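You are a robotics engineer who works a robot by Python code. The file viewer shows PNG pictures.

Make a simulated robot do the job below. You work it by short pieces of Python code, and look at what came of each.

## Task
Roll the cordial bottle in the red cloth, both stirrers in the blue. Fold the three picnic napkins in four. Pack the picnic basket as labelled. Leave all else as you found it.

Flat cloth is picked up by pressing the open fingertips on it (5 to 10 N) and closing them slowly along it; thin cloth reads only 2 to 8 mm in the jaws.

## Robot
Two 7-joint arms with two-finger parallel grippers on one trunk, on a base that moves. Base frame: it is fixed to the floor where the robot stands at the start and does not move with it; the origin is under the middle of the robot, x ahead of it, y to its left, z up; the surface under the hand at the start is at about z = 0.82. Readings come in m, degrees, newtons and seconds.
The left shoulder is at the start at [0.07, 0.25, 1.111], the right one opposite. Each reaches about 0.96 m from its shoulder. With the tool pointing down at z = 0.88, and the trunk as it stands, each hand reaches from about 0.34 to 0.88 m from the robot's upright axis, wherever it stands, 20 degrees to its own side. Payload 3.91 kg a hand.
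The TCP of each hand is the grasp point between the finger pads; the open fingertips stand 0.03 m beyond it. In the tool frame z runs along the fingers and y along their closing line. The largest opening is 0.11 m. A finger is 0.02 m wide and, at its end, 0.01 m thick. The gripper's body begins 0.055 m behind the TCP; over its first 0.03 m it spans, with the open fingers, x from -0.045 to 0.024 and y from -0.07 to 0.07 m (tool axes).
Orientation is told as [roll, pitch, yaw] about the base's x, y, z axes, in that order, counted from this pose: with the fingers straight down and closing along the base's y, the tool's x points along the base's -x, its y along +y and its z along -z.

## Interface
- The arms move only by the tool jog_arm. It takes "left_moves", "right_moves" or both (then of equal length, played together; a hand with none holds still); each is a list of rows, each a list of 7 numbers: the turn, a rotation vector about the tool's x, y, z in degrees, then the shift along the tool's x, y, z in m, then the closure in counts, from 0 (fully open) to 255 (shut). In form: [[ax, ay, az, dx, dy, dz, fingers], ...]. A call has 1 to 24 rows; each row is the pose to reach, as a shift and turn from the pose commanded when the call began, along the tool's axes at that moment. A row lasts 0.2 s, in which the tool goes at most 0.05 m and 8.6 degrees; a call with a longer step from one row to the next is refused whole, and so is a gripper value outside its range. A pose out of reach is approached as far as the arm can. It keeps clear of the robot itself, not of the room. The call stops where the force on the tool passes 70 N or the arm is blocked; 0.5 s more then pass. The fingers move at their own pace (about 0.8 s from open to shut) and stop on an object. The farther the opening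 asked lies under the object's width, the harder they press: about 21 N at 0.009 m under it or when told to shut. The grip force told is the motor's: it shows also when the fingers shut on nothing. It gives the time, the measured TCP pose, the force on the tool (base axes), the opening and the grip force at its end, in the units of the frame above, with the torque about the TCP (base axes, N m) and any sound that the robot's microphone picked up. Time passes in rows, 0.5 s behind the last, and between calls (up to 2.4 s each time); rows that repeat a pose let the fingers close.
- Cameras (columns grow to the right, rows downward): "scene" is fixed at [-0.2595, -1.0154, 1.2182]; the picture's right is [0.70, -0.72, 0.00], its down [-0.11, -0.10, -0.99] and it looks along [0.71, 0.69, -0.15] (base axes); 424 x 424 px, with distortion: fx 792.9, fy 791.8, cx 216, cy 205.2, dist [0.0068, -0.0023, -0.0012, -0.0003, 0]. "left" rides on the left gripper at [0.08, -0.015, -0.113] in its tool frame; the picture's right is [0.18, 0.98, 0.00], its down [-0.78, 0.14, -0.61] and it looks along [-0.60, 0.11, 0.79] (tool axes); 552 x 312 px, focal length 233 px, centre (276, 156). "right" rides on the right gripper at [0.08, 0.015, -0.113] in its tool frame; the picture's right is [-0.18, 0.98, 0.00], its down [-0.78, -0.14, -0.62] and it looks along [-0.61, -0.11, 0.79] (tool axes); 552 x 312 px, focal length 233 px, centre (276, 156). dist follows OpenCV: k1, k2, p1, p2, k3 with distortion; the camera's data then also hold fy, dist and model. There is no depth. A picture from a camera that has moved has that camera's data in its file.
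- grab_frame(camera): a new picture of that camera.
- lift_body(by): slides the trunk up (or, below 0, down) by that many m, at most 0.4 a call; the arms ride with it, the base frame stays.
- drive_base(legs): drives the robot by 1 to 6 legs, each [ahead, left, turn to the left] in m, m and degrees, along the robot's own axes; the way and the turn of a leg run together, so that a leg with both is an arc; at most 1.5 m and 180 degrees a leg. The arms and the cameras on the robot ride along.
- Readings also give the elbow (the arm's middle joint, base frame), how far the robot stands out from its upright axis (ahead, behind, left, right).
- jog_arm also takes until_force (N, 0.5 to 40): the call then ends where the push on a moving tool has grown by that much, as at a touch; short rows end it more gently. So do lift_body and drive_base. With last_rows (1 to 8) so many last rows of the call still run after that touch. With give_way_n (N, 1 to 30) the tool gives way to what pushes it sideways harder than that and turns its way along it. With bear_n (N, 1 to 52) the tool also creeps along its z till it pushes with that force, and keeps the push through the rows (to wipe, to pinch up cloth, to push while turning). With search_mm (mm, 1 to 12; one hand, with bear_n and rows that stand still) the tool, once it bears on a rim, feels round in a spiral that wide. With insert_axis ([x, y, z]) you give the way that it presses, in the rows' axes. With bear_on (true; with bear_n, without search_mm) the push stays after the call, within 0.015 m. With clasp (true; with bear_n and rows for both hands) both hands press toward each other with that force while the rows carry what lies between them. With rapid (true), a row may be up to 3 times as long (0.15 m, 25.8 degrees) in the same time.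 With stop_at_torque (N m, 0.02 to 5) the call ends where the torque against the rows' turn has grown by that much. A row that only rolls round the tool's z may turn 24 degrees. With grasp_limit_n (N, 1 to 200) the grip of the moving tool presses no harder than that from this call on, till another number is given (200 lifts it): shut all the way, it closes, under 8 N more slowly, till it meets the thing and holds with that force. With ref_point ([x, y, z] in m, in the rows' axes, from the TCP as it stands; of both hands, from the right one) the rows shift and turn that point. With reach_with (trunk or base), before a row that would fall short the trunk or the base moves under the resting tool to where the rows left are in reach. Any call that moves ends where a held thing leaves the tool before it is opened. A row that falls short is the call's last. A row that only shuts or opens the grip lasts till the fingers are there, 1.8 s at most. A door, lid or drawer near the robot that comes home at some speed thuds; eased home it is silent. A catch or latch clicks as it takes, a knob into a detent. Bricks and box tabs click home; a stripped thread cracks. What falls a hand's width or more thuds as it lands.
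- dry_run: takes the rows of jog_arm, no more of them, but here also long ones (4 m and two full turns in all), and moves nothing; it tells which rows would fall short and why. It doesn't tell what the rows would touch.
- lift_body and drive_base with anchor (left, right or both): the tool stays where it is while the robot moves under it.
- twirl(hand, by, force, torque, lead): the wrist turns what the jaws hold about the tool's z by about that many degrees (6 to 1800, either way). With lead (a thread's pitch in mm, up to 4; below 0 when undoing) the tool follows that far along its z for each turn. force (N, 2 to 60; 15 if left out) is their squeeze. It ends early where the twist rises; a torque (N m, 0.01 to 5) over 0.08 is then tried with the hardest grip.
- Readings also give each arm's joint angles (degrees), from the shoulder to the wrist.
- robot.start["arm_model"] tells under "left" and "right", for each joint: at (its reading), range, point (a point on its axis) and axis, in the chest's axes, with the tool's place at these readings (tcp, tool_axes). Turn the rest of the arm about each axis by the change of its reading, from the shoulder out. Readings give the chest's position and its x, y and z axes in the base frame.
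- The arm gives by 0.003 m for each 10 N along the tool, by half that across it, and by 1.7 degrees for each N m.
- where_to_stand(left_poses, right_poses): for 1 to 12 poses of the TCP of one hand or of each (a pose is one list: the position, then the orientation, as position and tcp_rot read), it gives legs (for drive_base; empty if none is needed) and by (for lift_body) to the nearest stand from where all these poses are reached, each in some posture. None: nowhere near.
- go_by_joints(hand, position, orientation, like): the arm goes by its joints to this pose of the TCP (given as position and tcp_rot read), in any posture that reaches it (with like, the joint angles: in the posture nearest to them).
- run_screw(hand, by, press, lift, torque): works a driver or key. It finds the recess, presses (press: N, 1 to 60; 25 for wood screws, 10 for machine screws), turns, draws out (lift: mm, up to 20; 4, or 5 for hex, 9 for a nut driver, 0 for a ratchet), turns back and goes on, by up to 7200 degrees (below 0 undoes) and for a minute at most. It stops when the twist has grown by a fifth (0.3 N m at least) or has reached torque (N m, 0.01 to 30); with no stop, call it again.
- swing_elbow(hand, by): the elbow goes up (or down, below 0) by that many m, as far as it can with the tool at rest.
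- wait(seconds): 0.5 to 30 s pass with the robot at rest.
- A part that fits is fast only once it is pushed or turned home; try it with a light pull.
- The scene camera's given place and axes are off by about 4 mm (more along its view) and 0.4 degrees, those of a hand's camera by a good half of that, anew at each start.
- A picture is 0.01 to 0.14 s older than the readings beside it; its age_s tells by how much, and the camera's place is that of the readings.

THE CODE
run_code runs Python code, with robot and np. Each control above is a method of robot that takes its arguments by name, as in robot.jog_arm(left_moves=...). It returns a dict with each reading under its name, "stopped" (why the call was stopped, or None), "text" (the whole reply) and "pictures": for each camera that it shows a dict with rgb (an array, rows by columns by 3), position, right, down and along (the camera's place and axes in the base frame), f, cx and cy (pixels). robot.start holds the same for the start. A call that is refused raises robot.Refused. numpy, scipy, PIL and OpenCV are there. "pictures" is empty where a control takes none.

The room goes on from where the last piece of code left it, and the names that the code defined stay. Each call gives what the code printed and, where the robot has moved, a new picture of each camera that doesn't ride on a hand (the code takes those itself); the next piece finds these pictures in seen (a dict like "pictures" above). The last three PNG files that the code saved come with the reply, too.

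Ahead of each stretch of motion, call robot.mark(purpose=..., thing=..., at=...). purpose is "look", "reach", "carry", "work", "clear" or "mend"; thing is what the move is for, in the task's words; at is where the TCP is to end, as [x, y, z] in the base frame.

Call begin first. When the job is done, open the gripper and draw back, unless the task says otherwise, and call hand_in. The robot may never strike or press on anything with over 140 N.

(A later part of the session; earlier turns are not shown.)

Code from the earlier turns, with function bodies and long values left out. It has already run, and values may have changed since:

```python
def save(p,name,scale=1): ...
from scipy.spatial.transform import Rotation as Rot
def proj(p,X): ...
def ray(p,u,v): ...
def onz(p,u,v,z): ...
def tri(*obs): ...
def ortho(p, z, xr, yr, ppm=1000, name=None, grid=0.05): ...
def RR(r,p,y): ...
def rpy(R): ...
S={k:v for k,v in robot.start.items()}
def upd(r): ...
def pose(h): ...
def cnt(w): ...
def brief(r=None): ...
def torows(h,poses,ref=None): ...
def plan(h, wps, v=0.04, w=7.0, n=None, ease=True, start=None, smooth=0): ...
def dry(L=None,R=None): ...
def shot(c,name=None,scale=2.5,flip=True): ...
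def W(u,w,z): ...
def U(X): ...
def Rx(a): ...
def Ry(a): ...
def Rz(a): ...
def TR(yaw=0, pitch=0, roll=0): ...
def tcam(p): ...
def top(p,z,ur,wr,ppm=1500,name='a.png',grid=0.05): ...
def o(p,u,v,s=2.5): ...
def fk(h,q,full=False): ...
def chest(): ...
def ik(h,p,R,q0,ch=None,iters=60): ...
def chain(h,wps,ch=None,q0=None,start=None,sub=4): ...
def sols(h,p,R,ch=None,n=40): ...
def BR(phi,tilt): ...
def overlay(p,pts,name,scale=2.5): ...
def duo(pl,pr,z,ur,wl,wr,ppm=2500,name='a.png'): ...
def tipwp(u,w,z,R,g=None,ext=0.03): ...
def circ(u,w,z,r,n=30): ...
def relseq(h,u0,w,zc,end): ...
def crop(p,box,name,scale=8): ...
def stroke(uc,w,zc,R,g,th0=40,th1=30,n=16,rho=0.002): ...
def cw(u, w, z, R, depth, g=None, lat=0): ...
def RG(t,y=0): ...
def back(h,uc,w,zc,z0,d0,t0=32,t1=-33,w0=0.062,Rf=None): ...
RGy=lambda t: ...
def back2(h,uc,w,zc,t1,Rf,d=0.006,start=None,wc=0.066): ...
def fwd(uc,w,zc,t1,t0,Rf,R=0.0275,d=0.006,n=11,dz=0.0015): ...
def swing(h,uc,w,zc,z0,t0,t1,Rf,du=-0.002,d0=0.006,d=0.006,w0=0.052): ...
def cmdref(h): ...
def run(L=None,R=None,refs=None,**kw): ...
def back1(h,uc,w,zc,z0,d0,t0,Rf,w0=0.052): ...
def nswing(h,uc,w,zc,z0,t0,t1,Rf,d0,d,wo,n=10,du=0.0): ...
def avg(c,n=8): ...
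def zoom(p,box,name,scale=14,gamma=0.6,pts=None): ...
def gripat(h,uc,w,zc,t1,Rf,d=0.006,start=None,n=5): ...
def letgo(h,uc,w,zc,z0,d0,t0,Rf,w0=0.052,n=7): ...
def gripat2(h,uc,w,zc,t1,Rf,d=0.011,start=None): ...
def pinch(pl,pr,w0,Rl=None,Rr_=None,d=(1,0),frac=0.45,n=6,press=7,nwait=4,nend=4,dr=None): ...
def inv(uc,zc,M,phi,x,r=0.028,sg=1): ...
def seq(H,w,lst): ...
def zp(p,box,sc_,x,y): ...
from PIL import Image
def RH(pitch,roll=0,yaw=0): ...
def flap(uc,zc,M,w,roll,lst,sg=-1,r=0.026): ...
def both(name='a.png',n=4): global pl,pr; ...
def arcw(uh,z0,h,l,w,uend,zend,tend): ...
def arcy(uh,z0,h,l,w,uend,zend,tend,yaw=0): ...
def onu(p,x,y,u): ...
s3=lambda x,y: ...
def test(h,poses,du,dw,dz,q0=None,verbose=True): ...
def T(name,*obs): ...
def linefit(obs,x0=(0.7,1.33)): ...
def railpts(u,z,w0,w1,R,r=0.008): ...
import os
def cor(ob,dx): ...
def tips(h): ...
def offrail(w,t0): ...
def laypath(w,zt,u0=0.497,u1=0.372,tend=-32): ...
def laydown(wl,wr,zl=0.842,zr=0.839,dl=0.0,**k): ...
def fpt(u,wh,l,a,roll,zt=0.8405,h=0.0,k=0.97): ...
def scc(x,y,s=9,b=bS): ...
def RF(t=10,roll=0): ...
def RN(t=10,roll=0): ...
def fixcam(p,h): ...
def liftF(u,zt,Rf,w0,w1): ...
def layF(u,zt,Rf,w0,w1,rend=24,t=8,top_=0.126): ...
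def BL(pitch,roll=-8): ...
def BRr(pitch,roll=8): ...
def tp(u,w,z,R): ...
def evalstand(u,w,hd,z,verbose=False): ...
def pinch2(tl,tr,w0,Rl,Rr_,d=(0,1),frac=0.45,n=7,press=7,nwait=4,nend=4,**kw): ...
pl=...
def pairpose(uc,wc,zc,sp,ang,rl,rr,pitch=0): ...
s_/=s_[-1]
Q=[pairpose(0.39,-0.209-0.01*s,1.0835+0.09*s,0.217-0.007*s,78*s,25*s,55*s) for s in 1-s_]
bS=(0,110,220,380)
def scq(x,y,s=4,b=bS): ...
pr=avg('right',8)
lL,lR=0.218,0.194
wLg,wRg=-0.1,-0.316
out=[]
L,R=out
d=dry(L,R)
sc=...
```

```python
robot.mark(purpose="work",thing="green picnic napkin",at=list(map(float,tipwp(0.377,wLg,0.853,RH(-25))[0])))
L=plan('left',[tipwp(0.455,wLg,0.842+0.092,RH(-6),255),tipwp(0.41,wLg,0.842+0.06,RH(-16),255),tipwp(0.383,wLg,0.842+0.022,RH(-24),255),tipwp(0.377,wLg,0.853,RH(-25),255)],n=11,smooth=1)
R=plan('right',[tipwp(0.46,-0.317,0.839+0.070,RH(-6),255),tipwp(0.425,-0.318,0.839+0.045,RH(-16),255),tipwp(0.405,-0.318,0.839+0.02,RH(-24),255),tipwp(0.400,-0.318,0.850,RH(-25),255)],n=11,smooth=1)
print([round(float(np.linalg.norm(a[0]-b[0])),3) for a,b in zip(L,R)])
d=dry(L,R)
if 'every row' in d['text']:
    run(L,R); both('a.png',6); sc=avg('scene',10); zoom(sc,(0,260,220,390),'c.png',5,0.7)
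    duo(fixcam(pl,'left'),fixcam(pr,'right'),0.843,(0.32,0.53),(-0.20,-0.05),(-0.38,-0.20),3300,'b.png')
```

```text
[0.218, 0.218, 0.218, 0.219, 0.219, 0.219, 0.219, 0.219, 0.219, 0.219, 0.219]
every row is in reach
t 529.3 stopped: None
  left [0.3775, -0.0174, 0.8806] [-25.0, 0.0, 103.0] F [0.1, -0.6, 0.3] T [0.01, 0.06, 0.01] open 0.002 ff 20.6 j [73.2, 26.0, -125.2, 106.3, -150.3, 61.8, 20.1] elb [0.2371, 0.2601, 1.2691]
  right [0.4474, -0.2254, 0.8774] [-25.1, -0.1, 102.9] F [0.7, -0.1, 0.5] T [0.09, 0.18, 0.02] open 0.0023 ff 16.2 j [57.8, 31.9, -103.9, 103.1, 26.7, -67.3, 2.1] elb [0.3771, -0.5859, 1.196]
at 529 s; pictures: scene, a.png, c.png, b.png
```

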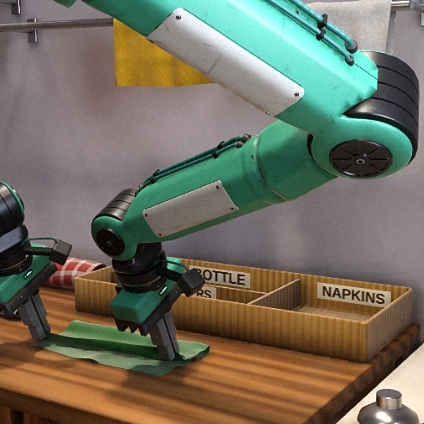

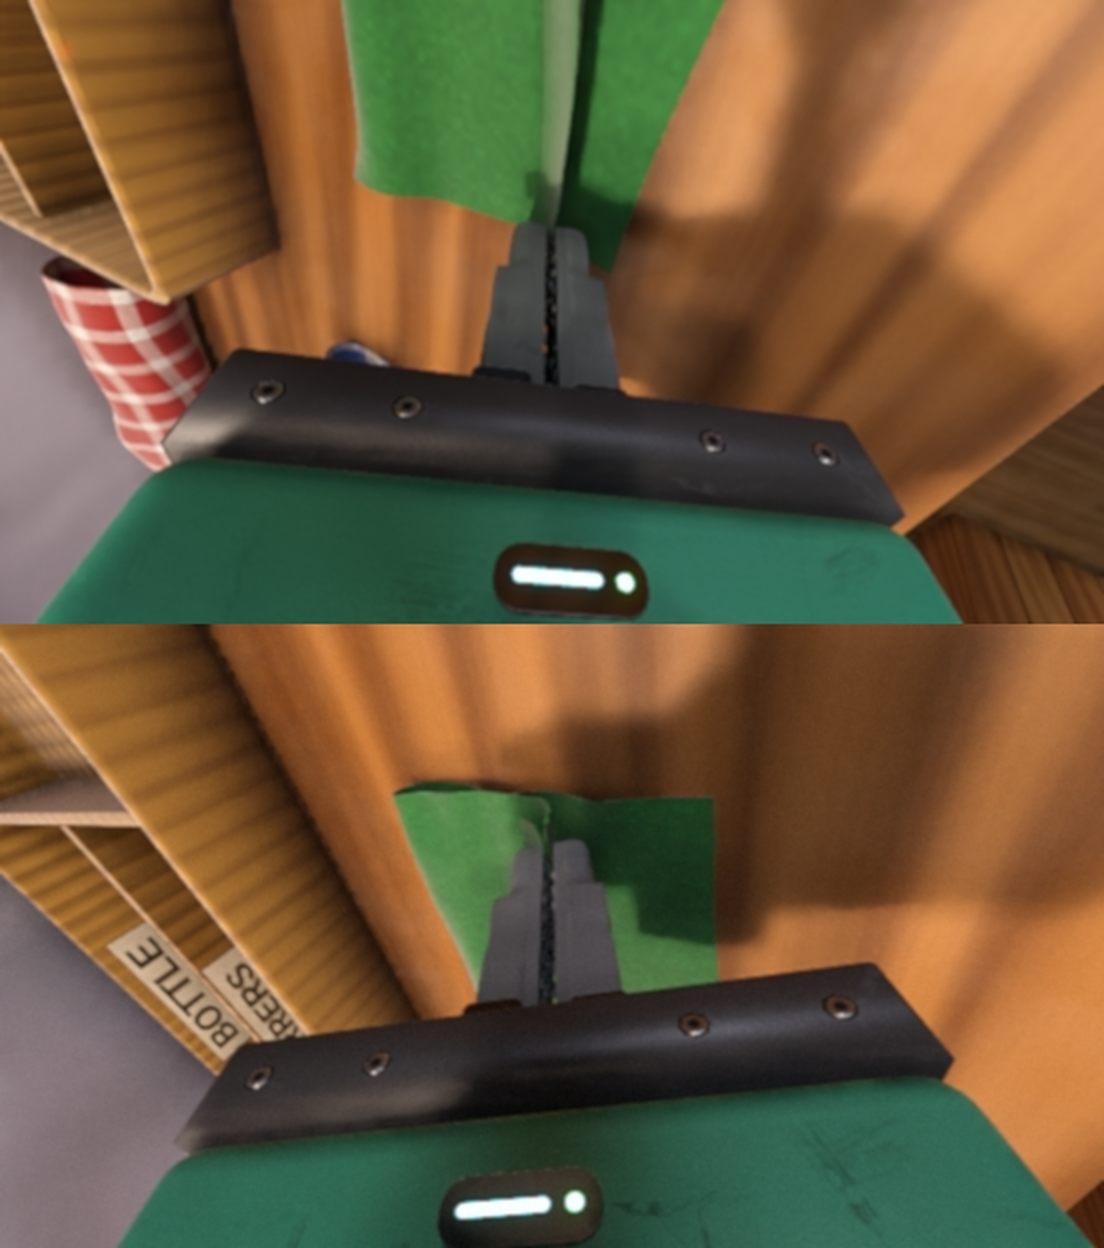

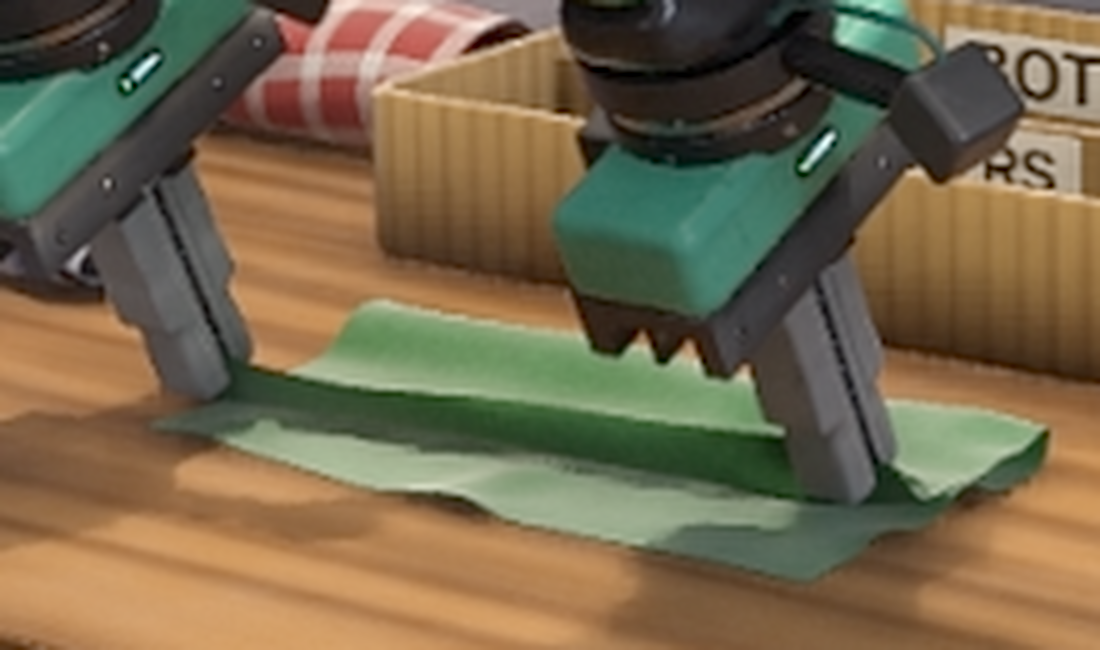

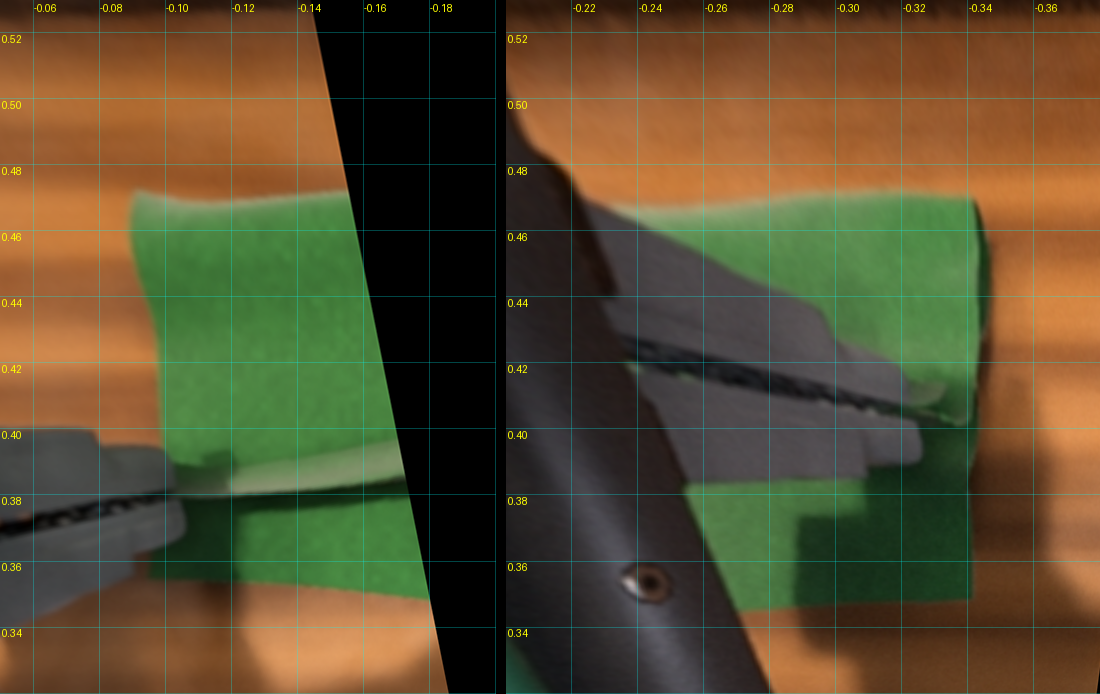

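```python
Ra=RH(-25)
robot.mark(purpose="clear",thing="green picnic napkin",at=list(map(float,tipwp(0.35,wLg,0.89,Ra)[0])))
g=cnt(0.013)
L=[tipwp(0.377,wLg,0.853,Ra,g)]; R=[tipwp(0.400,-0.318,0.850,Ra,g)]
L+=plan('left',[tipwp(0.364,wLg,0.855,Ra,g),tipwp(0.348,wLg,0.866,RH(-23),g),tipwp(0.345,wLg,0.895,RH(-18),cnt(0.02))],start=L[-1],n=7,ease=False)
R+=plan('right',[tipwp(0.380,-0.318,0.851,Ra,g),tipwp(0.352,-0.318,0.861,RH(-23),g),tipwp(0.345,-0.318,0.892,RH(-18),cnt(0.02))],start=R[-1],n=7,ease=False)
wM=-0.219
L2=plan('left',[tipwp(0.42,-0.11,0.935,TR(130,-3,0),cnt(0.04)),tipwp(0.465,-0.17,0.93,TR(168,6,0),cnt(0.06)),tipwp(0.458,wM,0.91,RF(8),cnt(0.07))],start=L[-1],n=15,smooth=1)
R2=plan('right',[tipwp(0.345,-0.31,0.925,TR(50,-12,0),cnt(0.04)),tipwp(0.35,-0.265,0.925,TR(12,-9,0),cnt(0.06)),tipwp(0.362,wM,0.907,RN(8),cnt(0.07))],start=R[-1],n=15,smooth=1)
L+=L2;R+=R2
print(max(np.degrees(Rot.from_matrix(a[1].T@b[1]).magnitude()) for Q in(L,R) for a,b in zip(Q[1:],Q[:-1])))
d=dry(L,R)
if 'every row' in d['text']:
    run(L,R); both('a.png',6); sc=avg('scene',10); zoom(sc,(0,260,220,390),'c.png',5,0.7)
    top(fixcam(pl,'left'),0.843,(0.32,0.51),(-0.37,-0.07),3300,'_l.png',0.02); top(fixcam(pr,'right'),0.841,(0.32,0.51),(-0.37,-0.07),3300,'_r.png',0.02)
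    a,b=Image.open('_l.png'),Image.open('_r.png'); im=Image.new('RGB',(a.width,2*a.height)); im.paste(a,(0,0)); im.paste(b,(0,a.height)); os.remove('_l.png'); os.remove('_r.png'); im.save('b.png')
```

```text
6.921753943372383
every row is in reach
t 534.5 stopped: None
  left [0.4982, -0.1129, 0.9397] [-0.2, -7.9, -167.4] F [-0.2, -0.2, 0.2] T [0.04, -0.04, 0.02] open 0.0709 ff 0.1 j [72.9, 9.1, -103.5, 70.5, -94.2, 73.1, 62.8] elb [0.2941, 0.1529, 1.264]
  right [0.3969, -0.1347, 0.9364] [-0.5, -7.9, 12.6] F [0.6, -0.3, 0.2] T [0.05, 0.1, 0.0] open 0.0683 ff 0.0 j [46.8, 19.4, -78.9, 100.7, 41.4, -90.8, 76.6] elb [0.348, -0.5099, 1.1251]
at 535 s; pictures: scene, a.png, c.png, b.png
```

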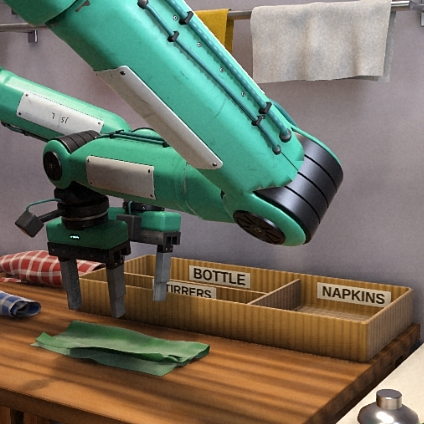

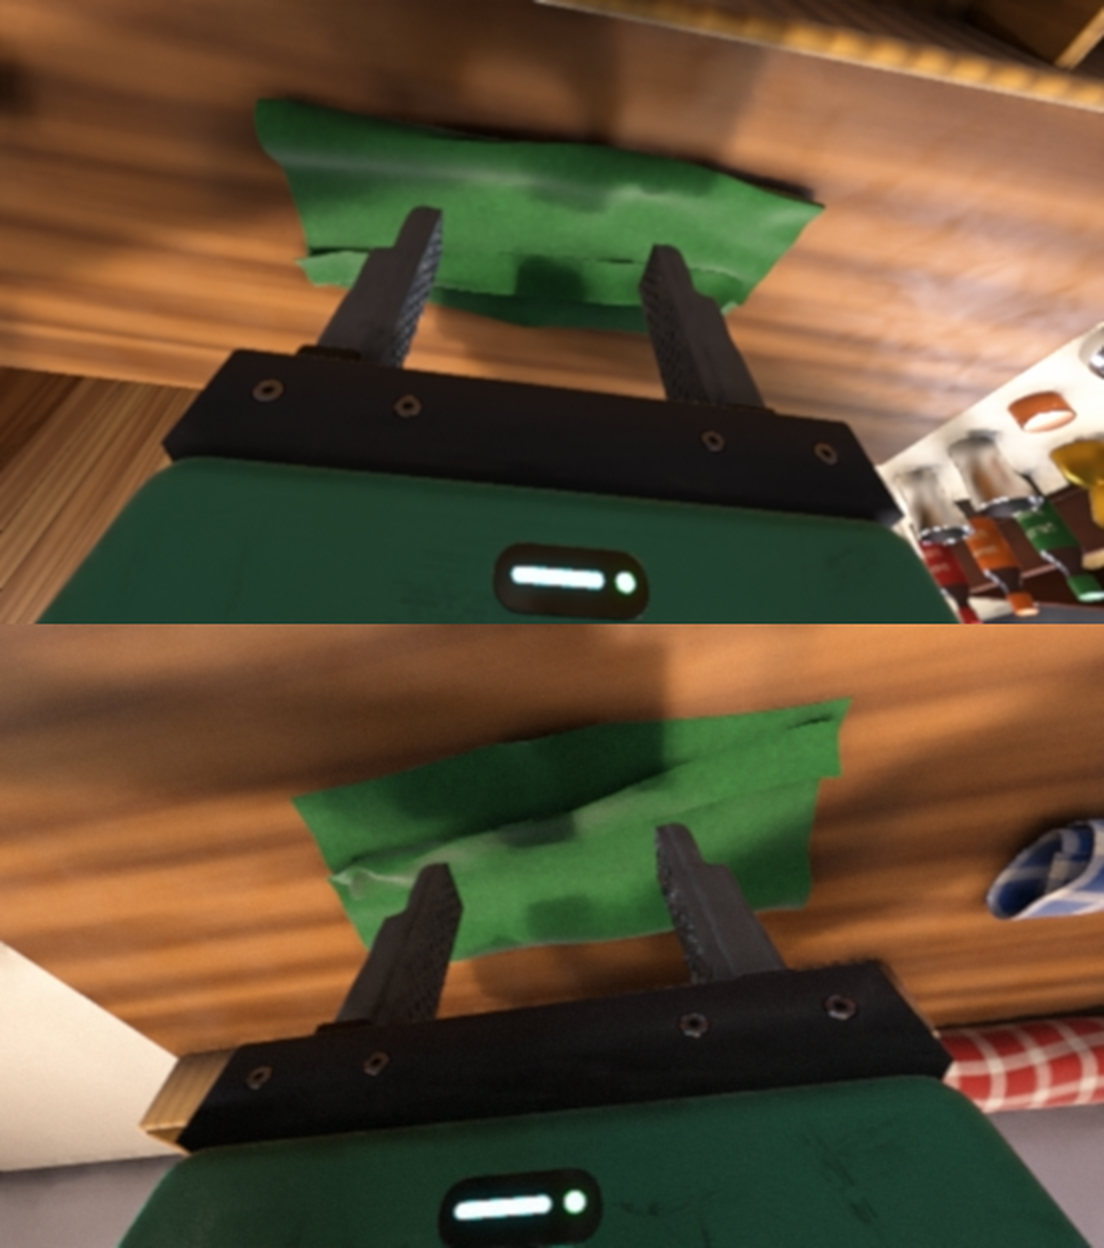

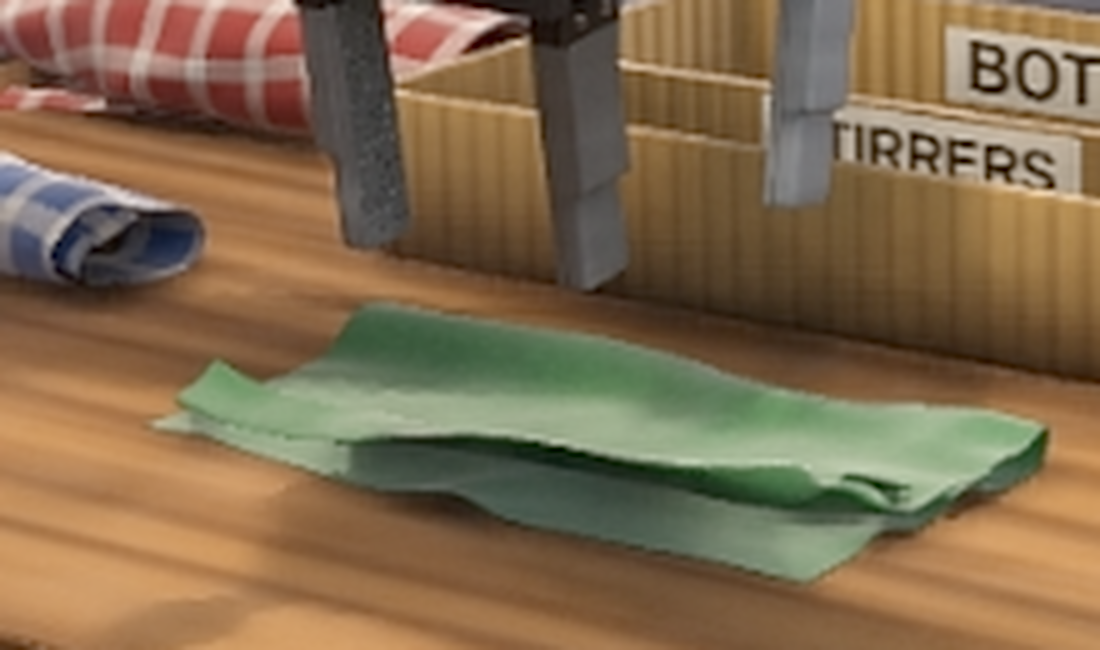

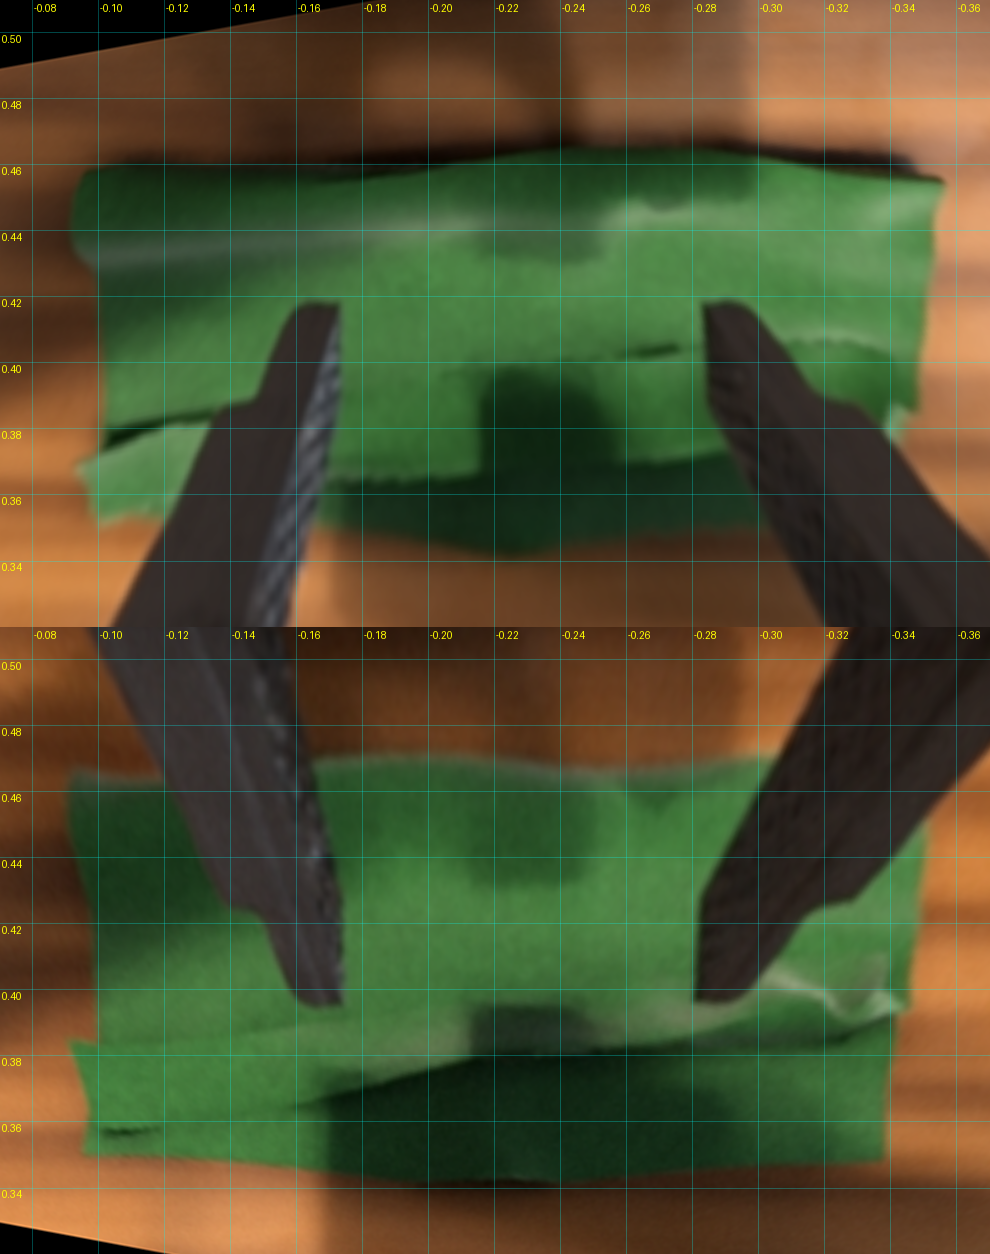

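```python
both('a.png')
sc=avg('scene',4); Image.fromarray(sc['rgb'].astype(np.uint8)).resize((1060,1060),Image.LANCZOS).save('b.png')
duo(fixcam(pl,'left'),fixcam(pr,'right'),0.842,(0.3,0.54),(-0.40,-0.05),(-0.40,-0.05),2000,'c.png')
```

```text
at 535 s; pictures: a.png, b.png, c.png
```

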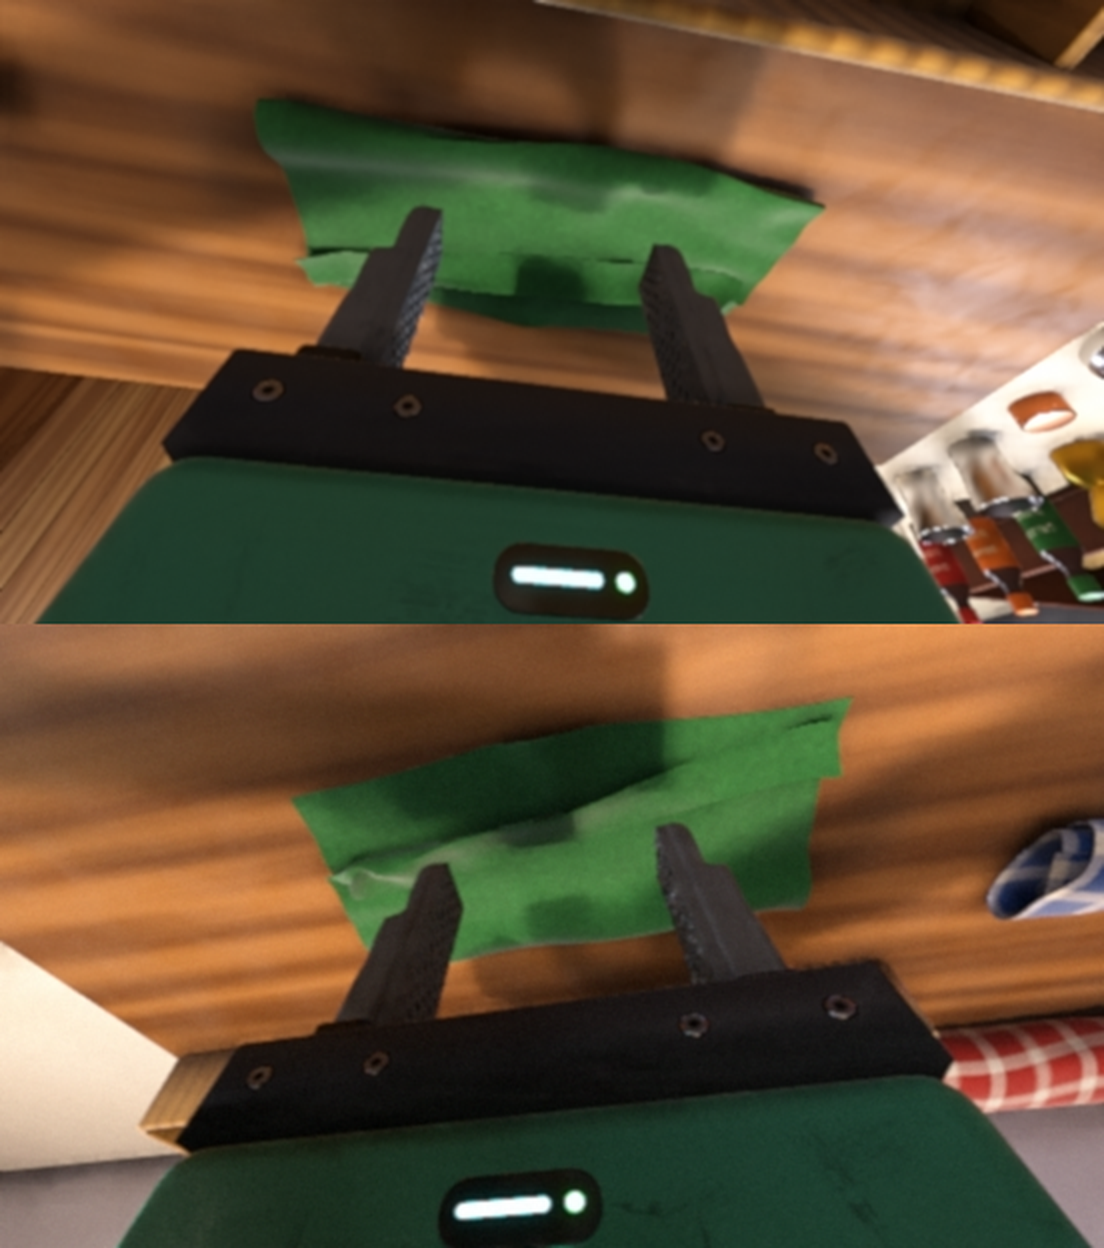

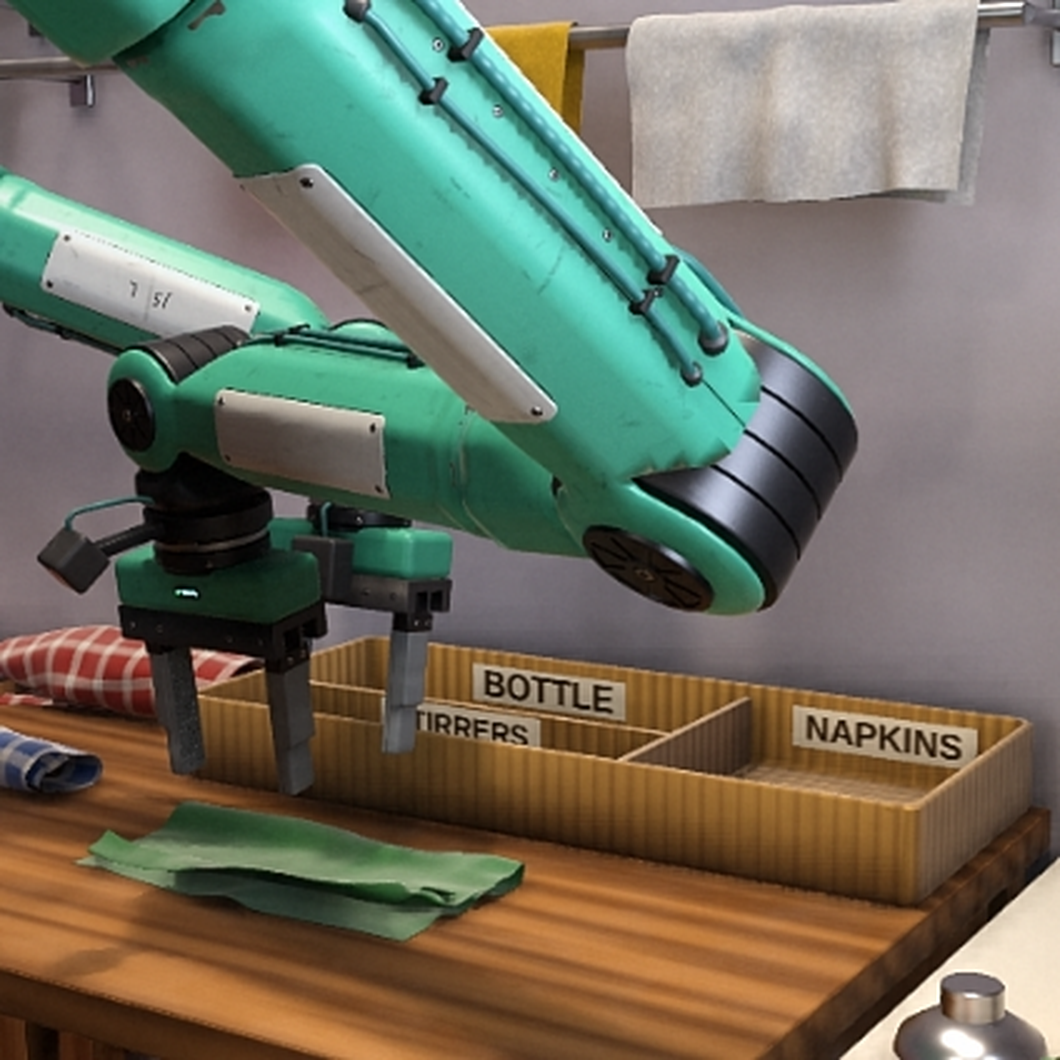

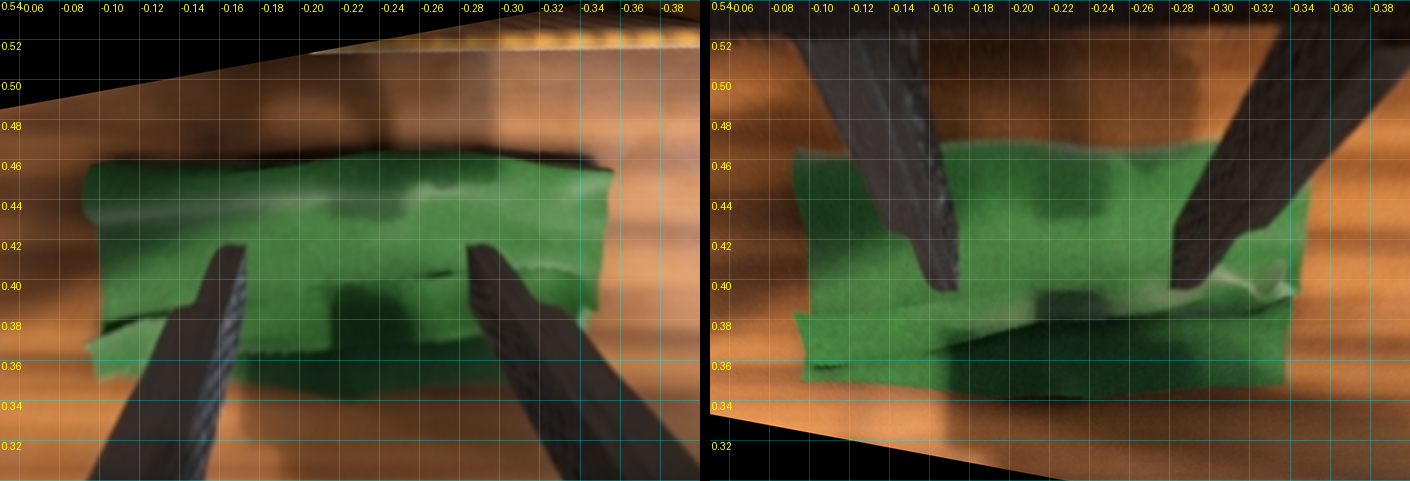

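```python
sc=avg('scene',10)
zoom(sc,(20,305,220,385),'a.png',8,0.7)
both('_x.png',8)
import os; os.remove('_x.png')
zoom(pl,(115,35,425,185),'b.png',5,0.7)
zoom(pr,(135,25,440,180),'c.png',5,0.7)
brief()
```

```text
t 534.5 stopped: None
  left [0.4982, -0.1129, 0.9397] [-0.2, -7.9, -167.4] F [-0.2, -0.2, 0.2] T [0.04, -0.04, 0.02] open 0.0709 ff 0.1 j [72.9, 9.1, -103.5, 70.5, -94.2, 73.1, 62.8] elb [0.2941, 0.1529, 1.264]
  right [0.3969, -0.1347, 0.9364] [-0.5, -7.9, 12.6] F [0.6, -0.3, 0.2] T [0.05, 0.1, 0.0] open 0.0683 ff 0.0 j [46.8, 19.4, -78.9, 100.7, 41.4, -90.8, 76.6] elb [0.348, -0.5099, 1.1251]
at 535 s; pictures: a.png, b.png, c.png
```

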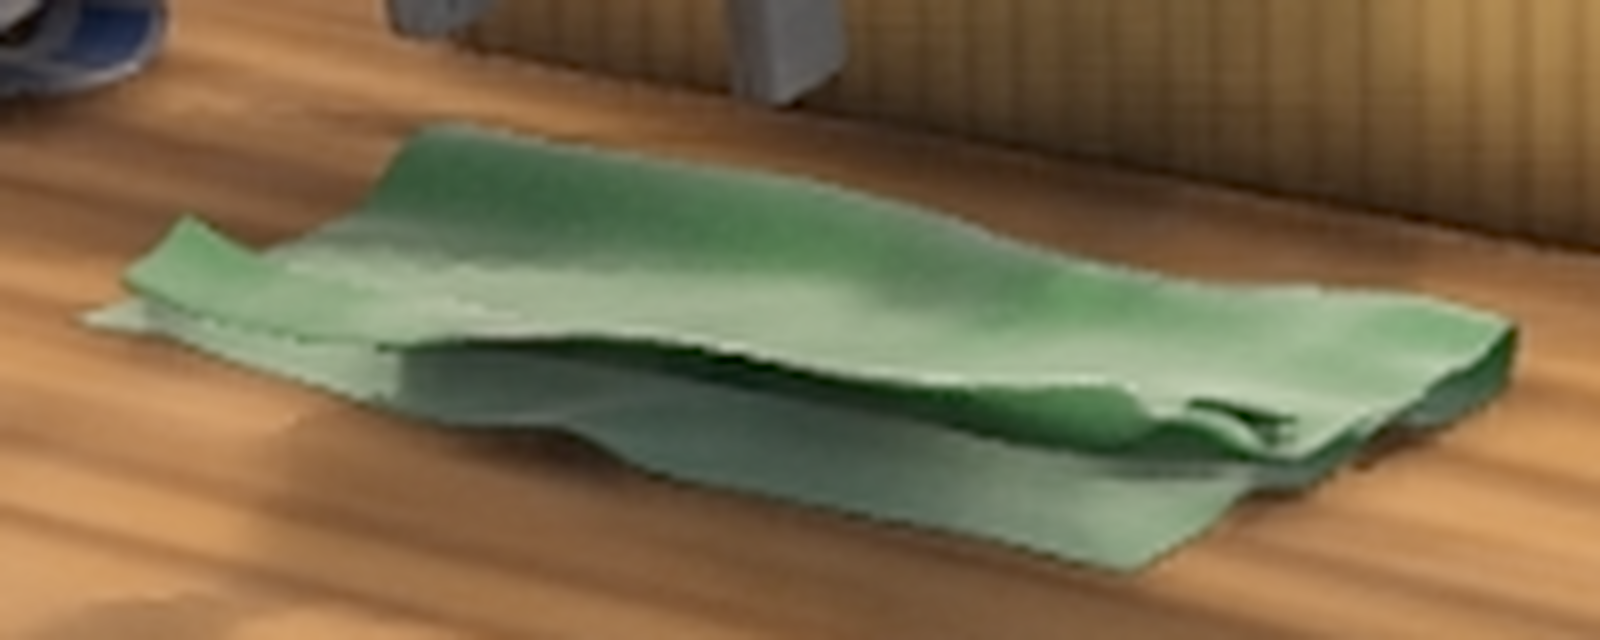

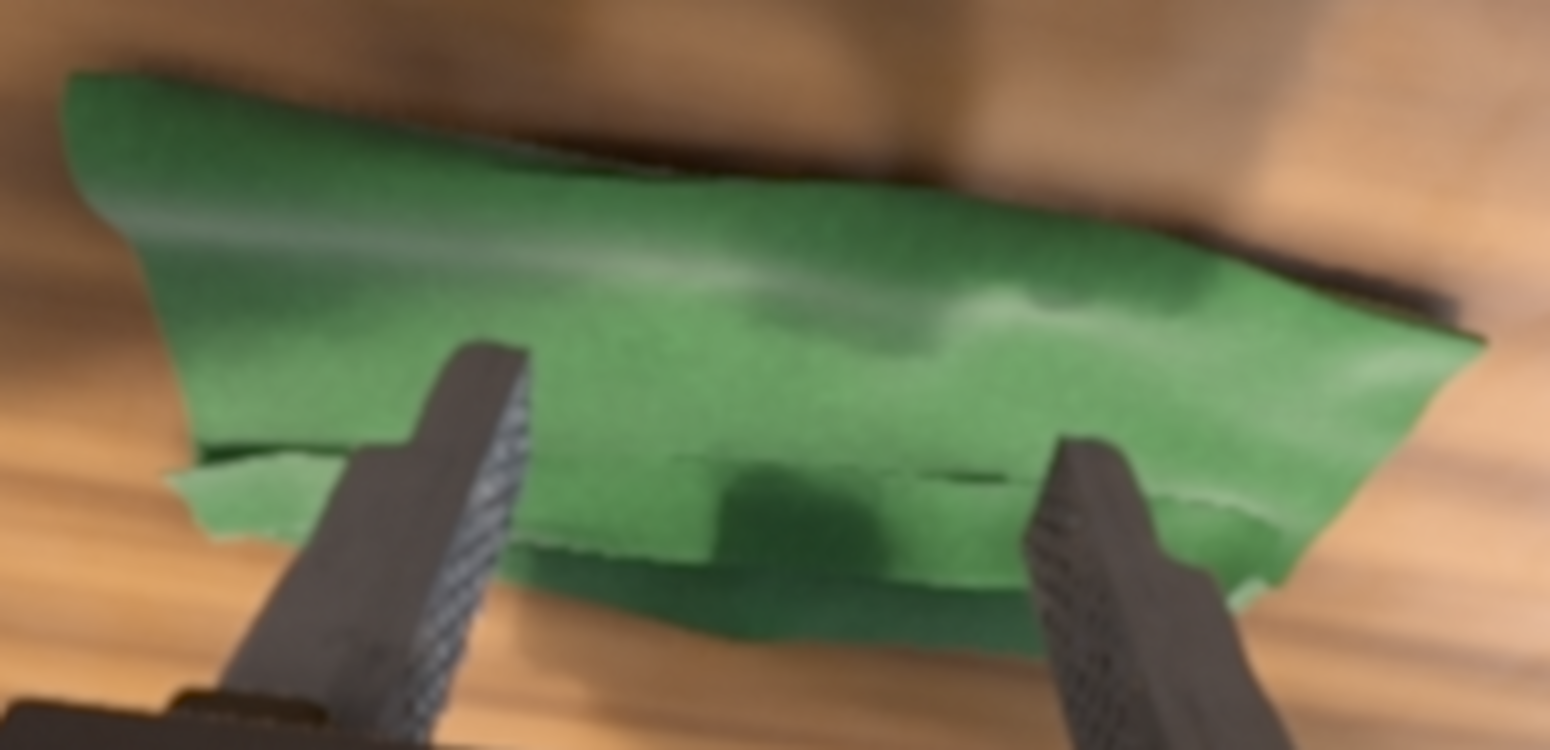

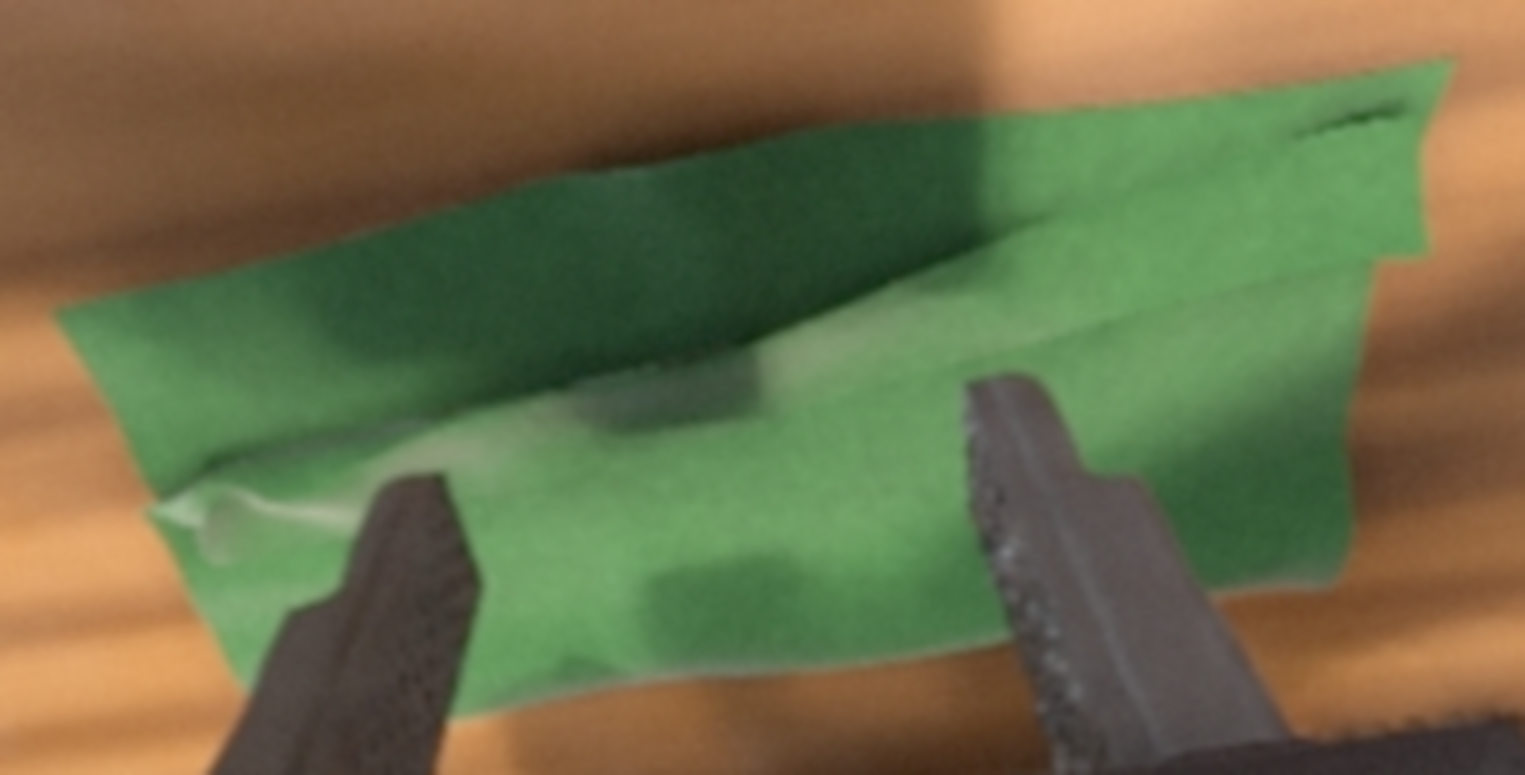

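```python
print({k:v for k,v in S.items() if k not in('text',) and 'joint' not in k and 'arm_model' not in k})
L=plan('left',[tipwp(0.466,-0.135,0.912,TR(165,5),cnt(0.06)),tipwp(0.462,-0.122,0.90,TR(125,2),cnt(0.045)),tipwp(0.458,-0.129,0.875,RH(0),cnt(0.035))],n=16,smooth=1)
R=plan('right',[tipwp(0.372,-0.305,0.91,TR(15,-5),cnt(0.06)),tipwp(0.42,-0.322,0.90,TR(55,-2),cnt(0.045)),tipwp(0.458,-0.309,0.872,RH(0),cnt(0.035))],n=16,smooth=1)
d=dry(L,R)
if 'every row' in d['text']:
    robot.mark(purpose='mend',thing='green napkin',at=list(map(float,L[-1][0])))
    run(L,R)
    both('a.png')
    duo(fixcam(pl,'left'),fixcam(pr,'right'),0.845,(0.32,0.52),(-0.22,-0.05),(-0.40,-0.23),3000,'b.png')
```

```text
{'stopped': None, 'clock': 534.5, 'left_position': [0.4982, -0.1129, 0.9397], 'left_tcp_rot': [-0.2, -7.9, -167.4], 'left_contact_force': [-0.2, -0.2, 0.2], 'left_torque': [0.04, -0.04, 0.02], 'left_opening': 0.0709, 'left_finger_force': 0.1, 'left_elbow': [0.2941, 0.1529, 1.264], 'right_position': [0.3969, -0.1347, 0.9364], 'right_tcp_rot': [-0.5, -7.9, 12.6], 'right_contact_force': [0.6, -0.3, 0.2], 'right_torque': [0.05, 0.1, 0.0], 'right_opening': 0.0683, 'right_finger_force': 0.0, 'right_elbow': [0.348, -0.5099, 1.1251], 'trunk travel left (down, up)': [-0.821, 0.119], 'robot x, y, heading': [-0.0743, -0.2348, 12.8], 'stands out': [0.71, 0.29, 0.37, 0.43], 'chest position': [-0.0721, -0.2332, 1.3851], 'chest axes': [[0.9742, 0.2255, -0.0041], [-0.2255, 0.9743, 0.0001], [0.004, 0.0008, 1.0]], 'pictures': {'scene': {'position': array([-0.2595, -1.0154,  1.2182]), 'right': array([ 0.6964, -0.7177,  0.    ]), 'down': array([-0.108 , -0.1048, -0.9886]), 'along': array([ 0.7095,  0.6884, -0.1505]), 'f': 792.9, 'cx': 216.0, 'cy': 205.2, 'fy': 791.8, 'dist': array([ 0.0068, -0.0023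, -0.0012, -0.0003,  0.    ]), 'model': 'radial', 'age_s': 0.087, 'rgb': array([[[ 91,  83,  89],
        [ 92,  84,  92],
        [ 90,  83,  90],
        ...,
        [ 84,  80,  87],
        [203, 202, 209],
        [215, 217, 225]],

       [[ 84,  77,  82],
        [ 84,  78,  84],
        [ 87,  81,  87],
        ...,
        [ 94,  89,  97],
        [206, 205, 213],
        [211, 214, 222]],

       [[ 81,  71,  76],
        [ 78,  72,  77],
        [ 75,  69,  73],
        ...,
        [ 94,  92,  98],
        [200, 200, 208],
        [211, 212, 221]],

       ...,

       [[ 65,  34,  15],
        [ 65,  32,  15],
        [ 63,  32,  13],
        ...,
        [236, 219, 189],
        [240, 219, 191],
        [242, 224, 193]],

       [[ 68,  34,  15],
        [ 64,  31,  12],
        [ 63,  30,  12],
        ...,
        [238, 229, 195],
        [237, 224, 192],
        [207, 193, 163]],

       [[ 69,  32,  13],
        [ 62,  29,  10],
        [ 60,  30,  12],
        ...,
        [190, 189, 155],
        [127, 126,  93],
        [ 89,  85,  52]]], shape=(424, 424, 3), dtype=uint8)}, 'right': {'position': array([ 0.3311, -0.4842,  1.2092]), 'right': array([ 0.1803,  0.9835, -0.0023]), 'down': array([ 0.775 , -0.1406,  0.6161]), 'along': array([ 0.6056, -0.113 , -0.7876]), 'f': 232.7, 'cx': 276.0, 'cy': 156.0, 'age_s': 0.029, 'rgb': array([[[239, 195, 140],
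        [238, 198, 141],
        [238, 197, 140],
        ...,
        [243, 228, 236],
        [233, 217, 232],
        [213, 203, 223]],

       [[239, 200, 142],
        [236, 196, 139],
        [237, 195, 138],
        ...,
        [242, 228, 239],
        [226, 214, 233],
        [198, 191, 216]],

       [[238, 198, 139],
        [235, 193, 138],
        [236, 195, 139],
        ...,
        [236, 222, 237],
        [213, 207, 227],
        [178, 177, 204]],

       ...,

       [[ 38,  17,  11],
        [ 43,  23,  15],
        [ 40,  20,  13],
        ...,
        [149, 131, 136],
        [150, 131, 138],
        [150, 133, 134]],

       [[ 37,  18,  10],
        [ 38,  20,  12],
        [ 40,  21,  13],
        ...,
        [153, 136, 140],
        [150, 132, 138],
        [154, 136, 138]],

       [[ 35,  16,   9],
        [ 36,  16,   9],
        [ 34,  16,   8],
        ...,
        [152, 135, 140],
        [152, 133, 137],
        [156, 138, 144]]], shape=(312, 552, 3), dtype=uint8)}, 'left': {'position': array([ 0.4984, -0.0167,  1.2394]), 'right': array([-0.1778,  0.9841, -0.0027]), 'down': array([0.7729, 0.1412, 0.6187]), 'along': array([ 0.6092,  0.1079, -0.7856]), 'f': 232.7, 'cx': 276.0, 'cy': 156.0, 'age_s': 0.037, 'rgb': array([[[152,  98,  61],
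        [152,  99,  63],
        [151,  97,  62],
        ...,
        [152,  69,  46],
        [156,  85,  53],
        [159,  98,  59]],

       [[150,  96,  60],
        [150,  96,  61],
        [147,  94,  60],
        ...,
        [153,  74,  49],
        [154,  86,  53],
        [154,  96,  57]],

       [[149,  95,  60],
        [148,  95,  60],
        [145,  93,  59],
        ...,
        [152,  79,  51],
        [151,  89,  54],
        [149,  93,  55]],

       ...,

       [[148, 139, 144],
        [149, 139, 144],
        [149, 139, 144],
        ...,
        [140, 122, 123],
        [140, 123, 124],
        [142, 125, 126]],

       [[148, 138, 143],
        [148, 139, 143],
        [149, 139, 144],
        ...,
        [140, 123, 123],
        [141, 124, 125],
        [141, 124, 126]],

       [[147, 138, 142],
        [147, 138, 142],
        [149, 139, 144],
        ...,
        [140, 123, 123],
        [140, 124, 124],
        [140, 123, 125]]], shape=(312, 552, 3), dtype=uint8)}}, 'stopped in row 4 (left hand)': 'the held thing left the tool; the commanded pose is now the measured one', 'left_mean force': [-0.12, -0.45, -0.33], 'right_mean force': [1.5, 0.93, 7.63], 'stopped in row 7 (left hand)': "the force on the tool changed by as much as was asked; the commanded pose now lies on the row's line, as far along as the tool got", 'stopped in row 8 (right hand)': "the force on the tool changed by as much as was asked; the commanded pose now lies on the row's line, as far along as the tool got", 'left_still pressing with': 9}
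every row is in reach
t 538.3 stopped: None
  left [0.476, -0.0245, 0.905] [-0.1, 0.3, 102.4] F [-0.2, -0.3, 0.2] T [0.04, -0.03, 0.01] open 0.034 ff 0.0 j [74.4, 20.3, -111.3, 81.2, -102.2, 61.6, -23.7] elb [0.2632, 0.2251, 1.2749]
  right [0.5151, -0.2008, 0.902] [0.0, -0.5, 102.7] F [0.5, -0.3, 0.3] T [0.06, 0.07, 0.0] open 0.0353 ff 0.1 j [60.2, 25.3, -89.8, 82.6, 64.3, -74.1, -28.9] elb [0.3942, -0.5389, 1.2011]
at 538 s; pictures: scene, a.png, b.png
```

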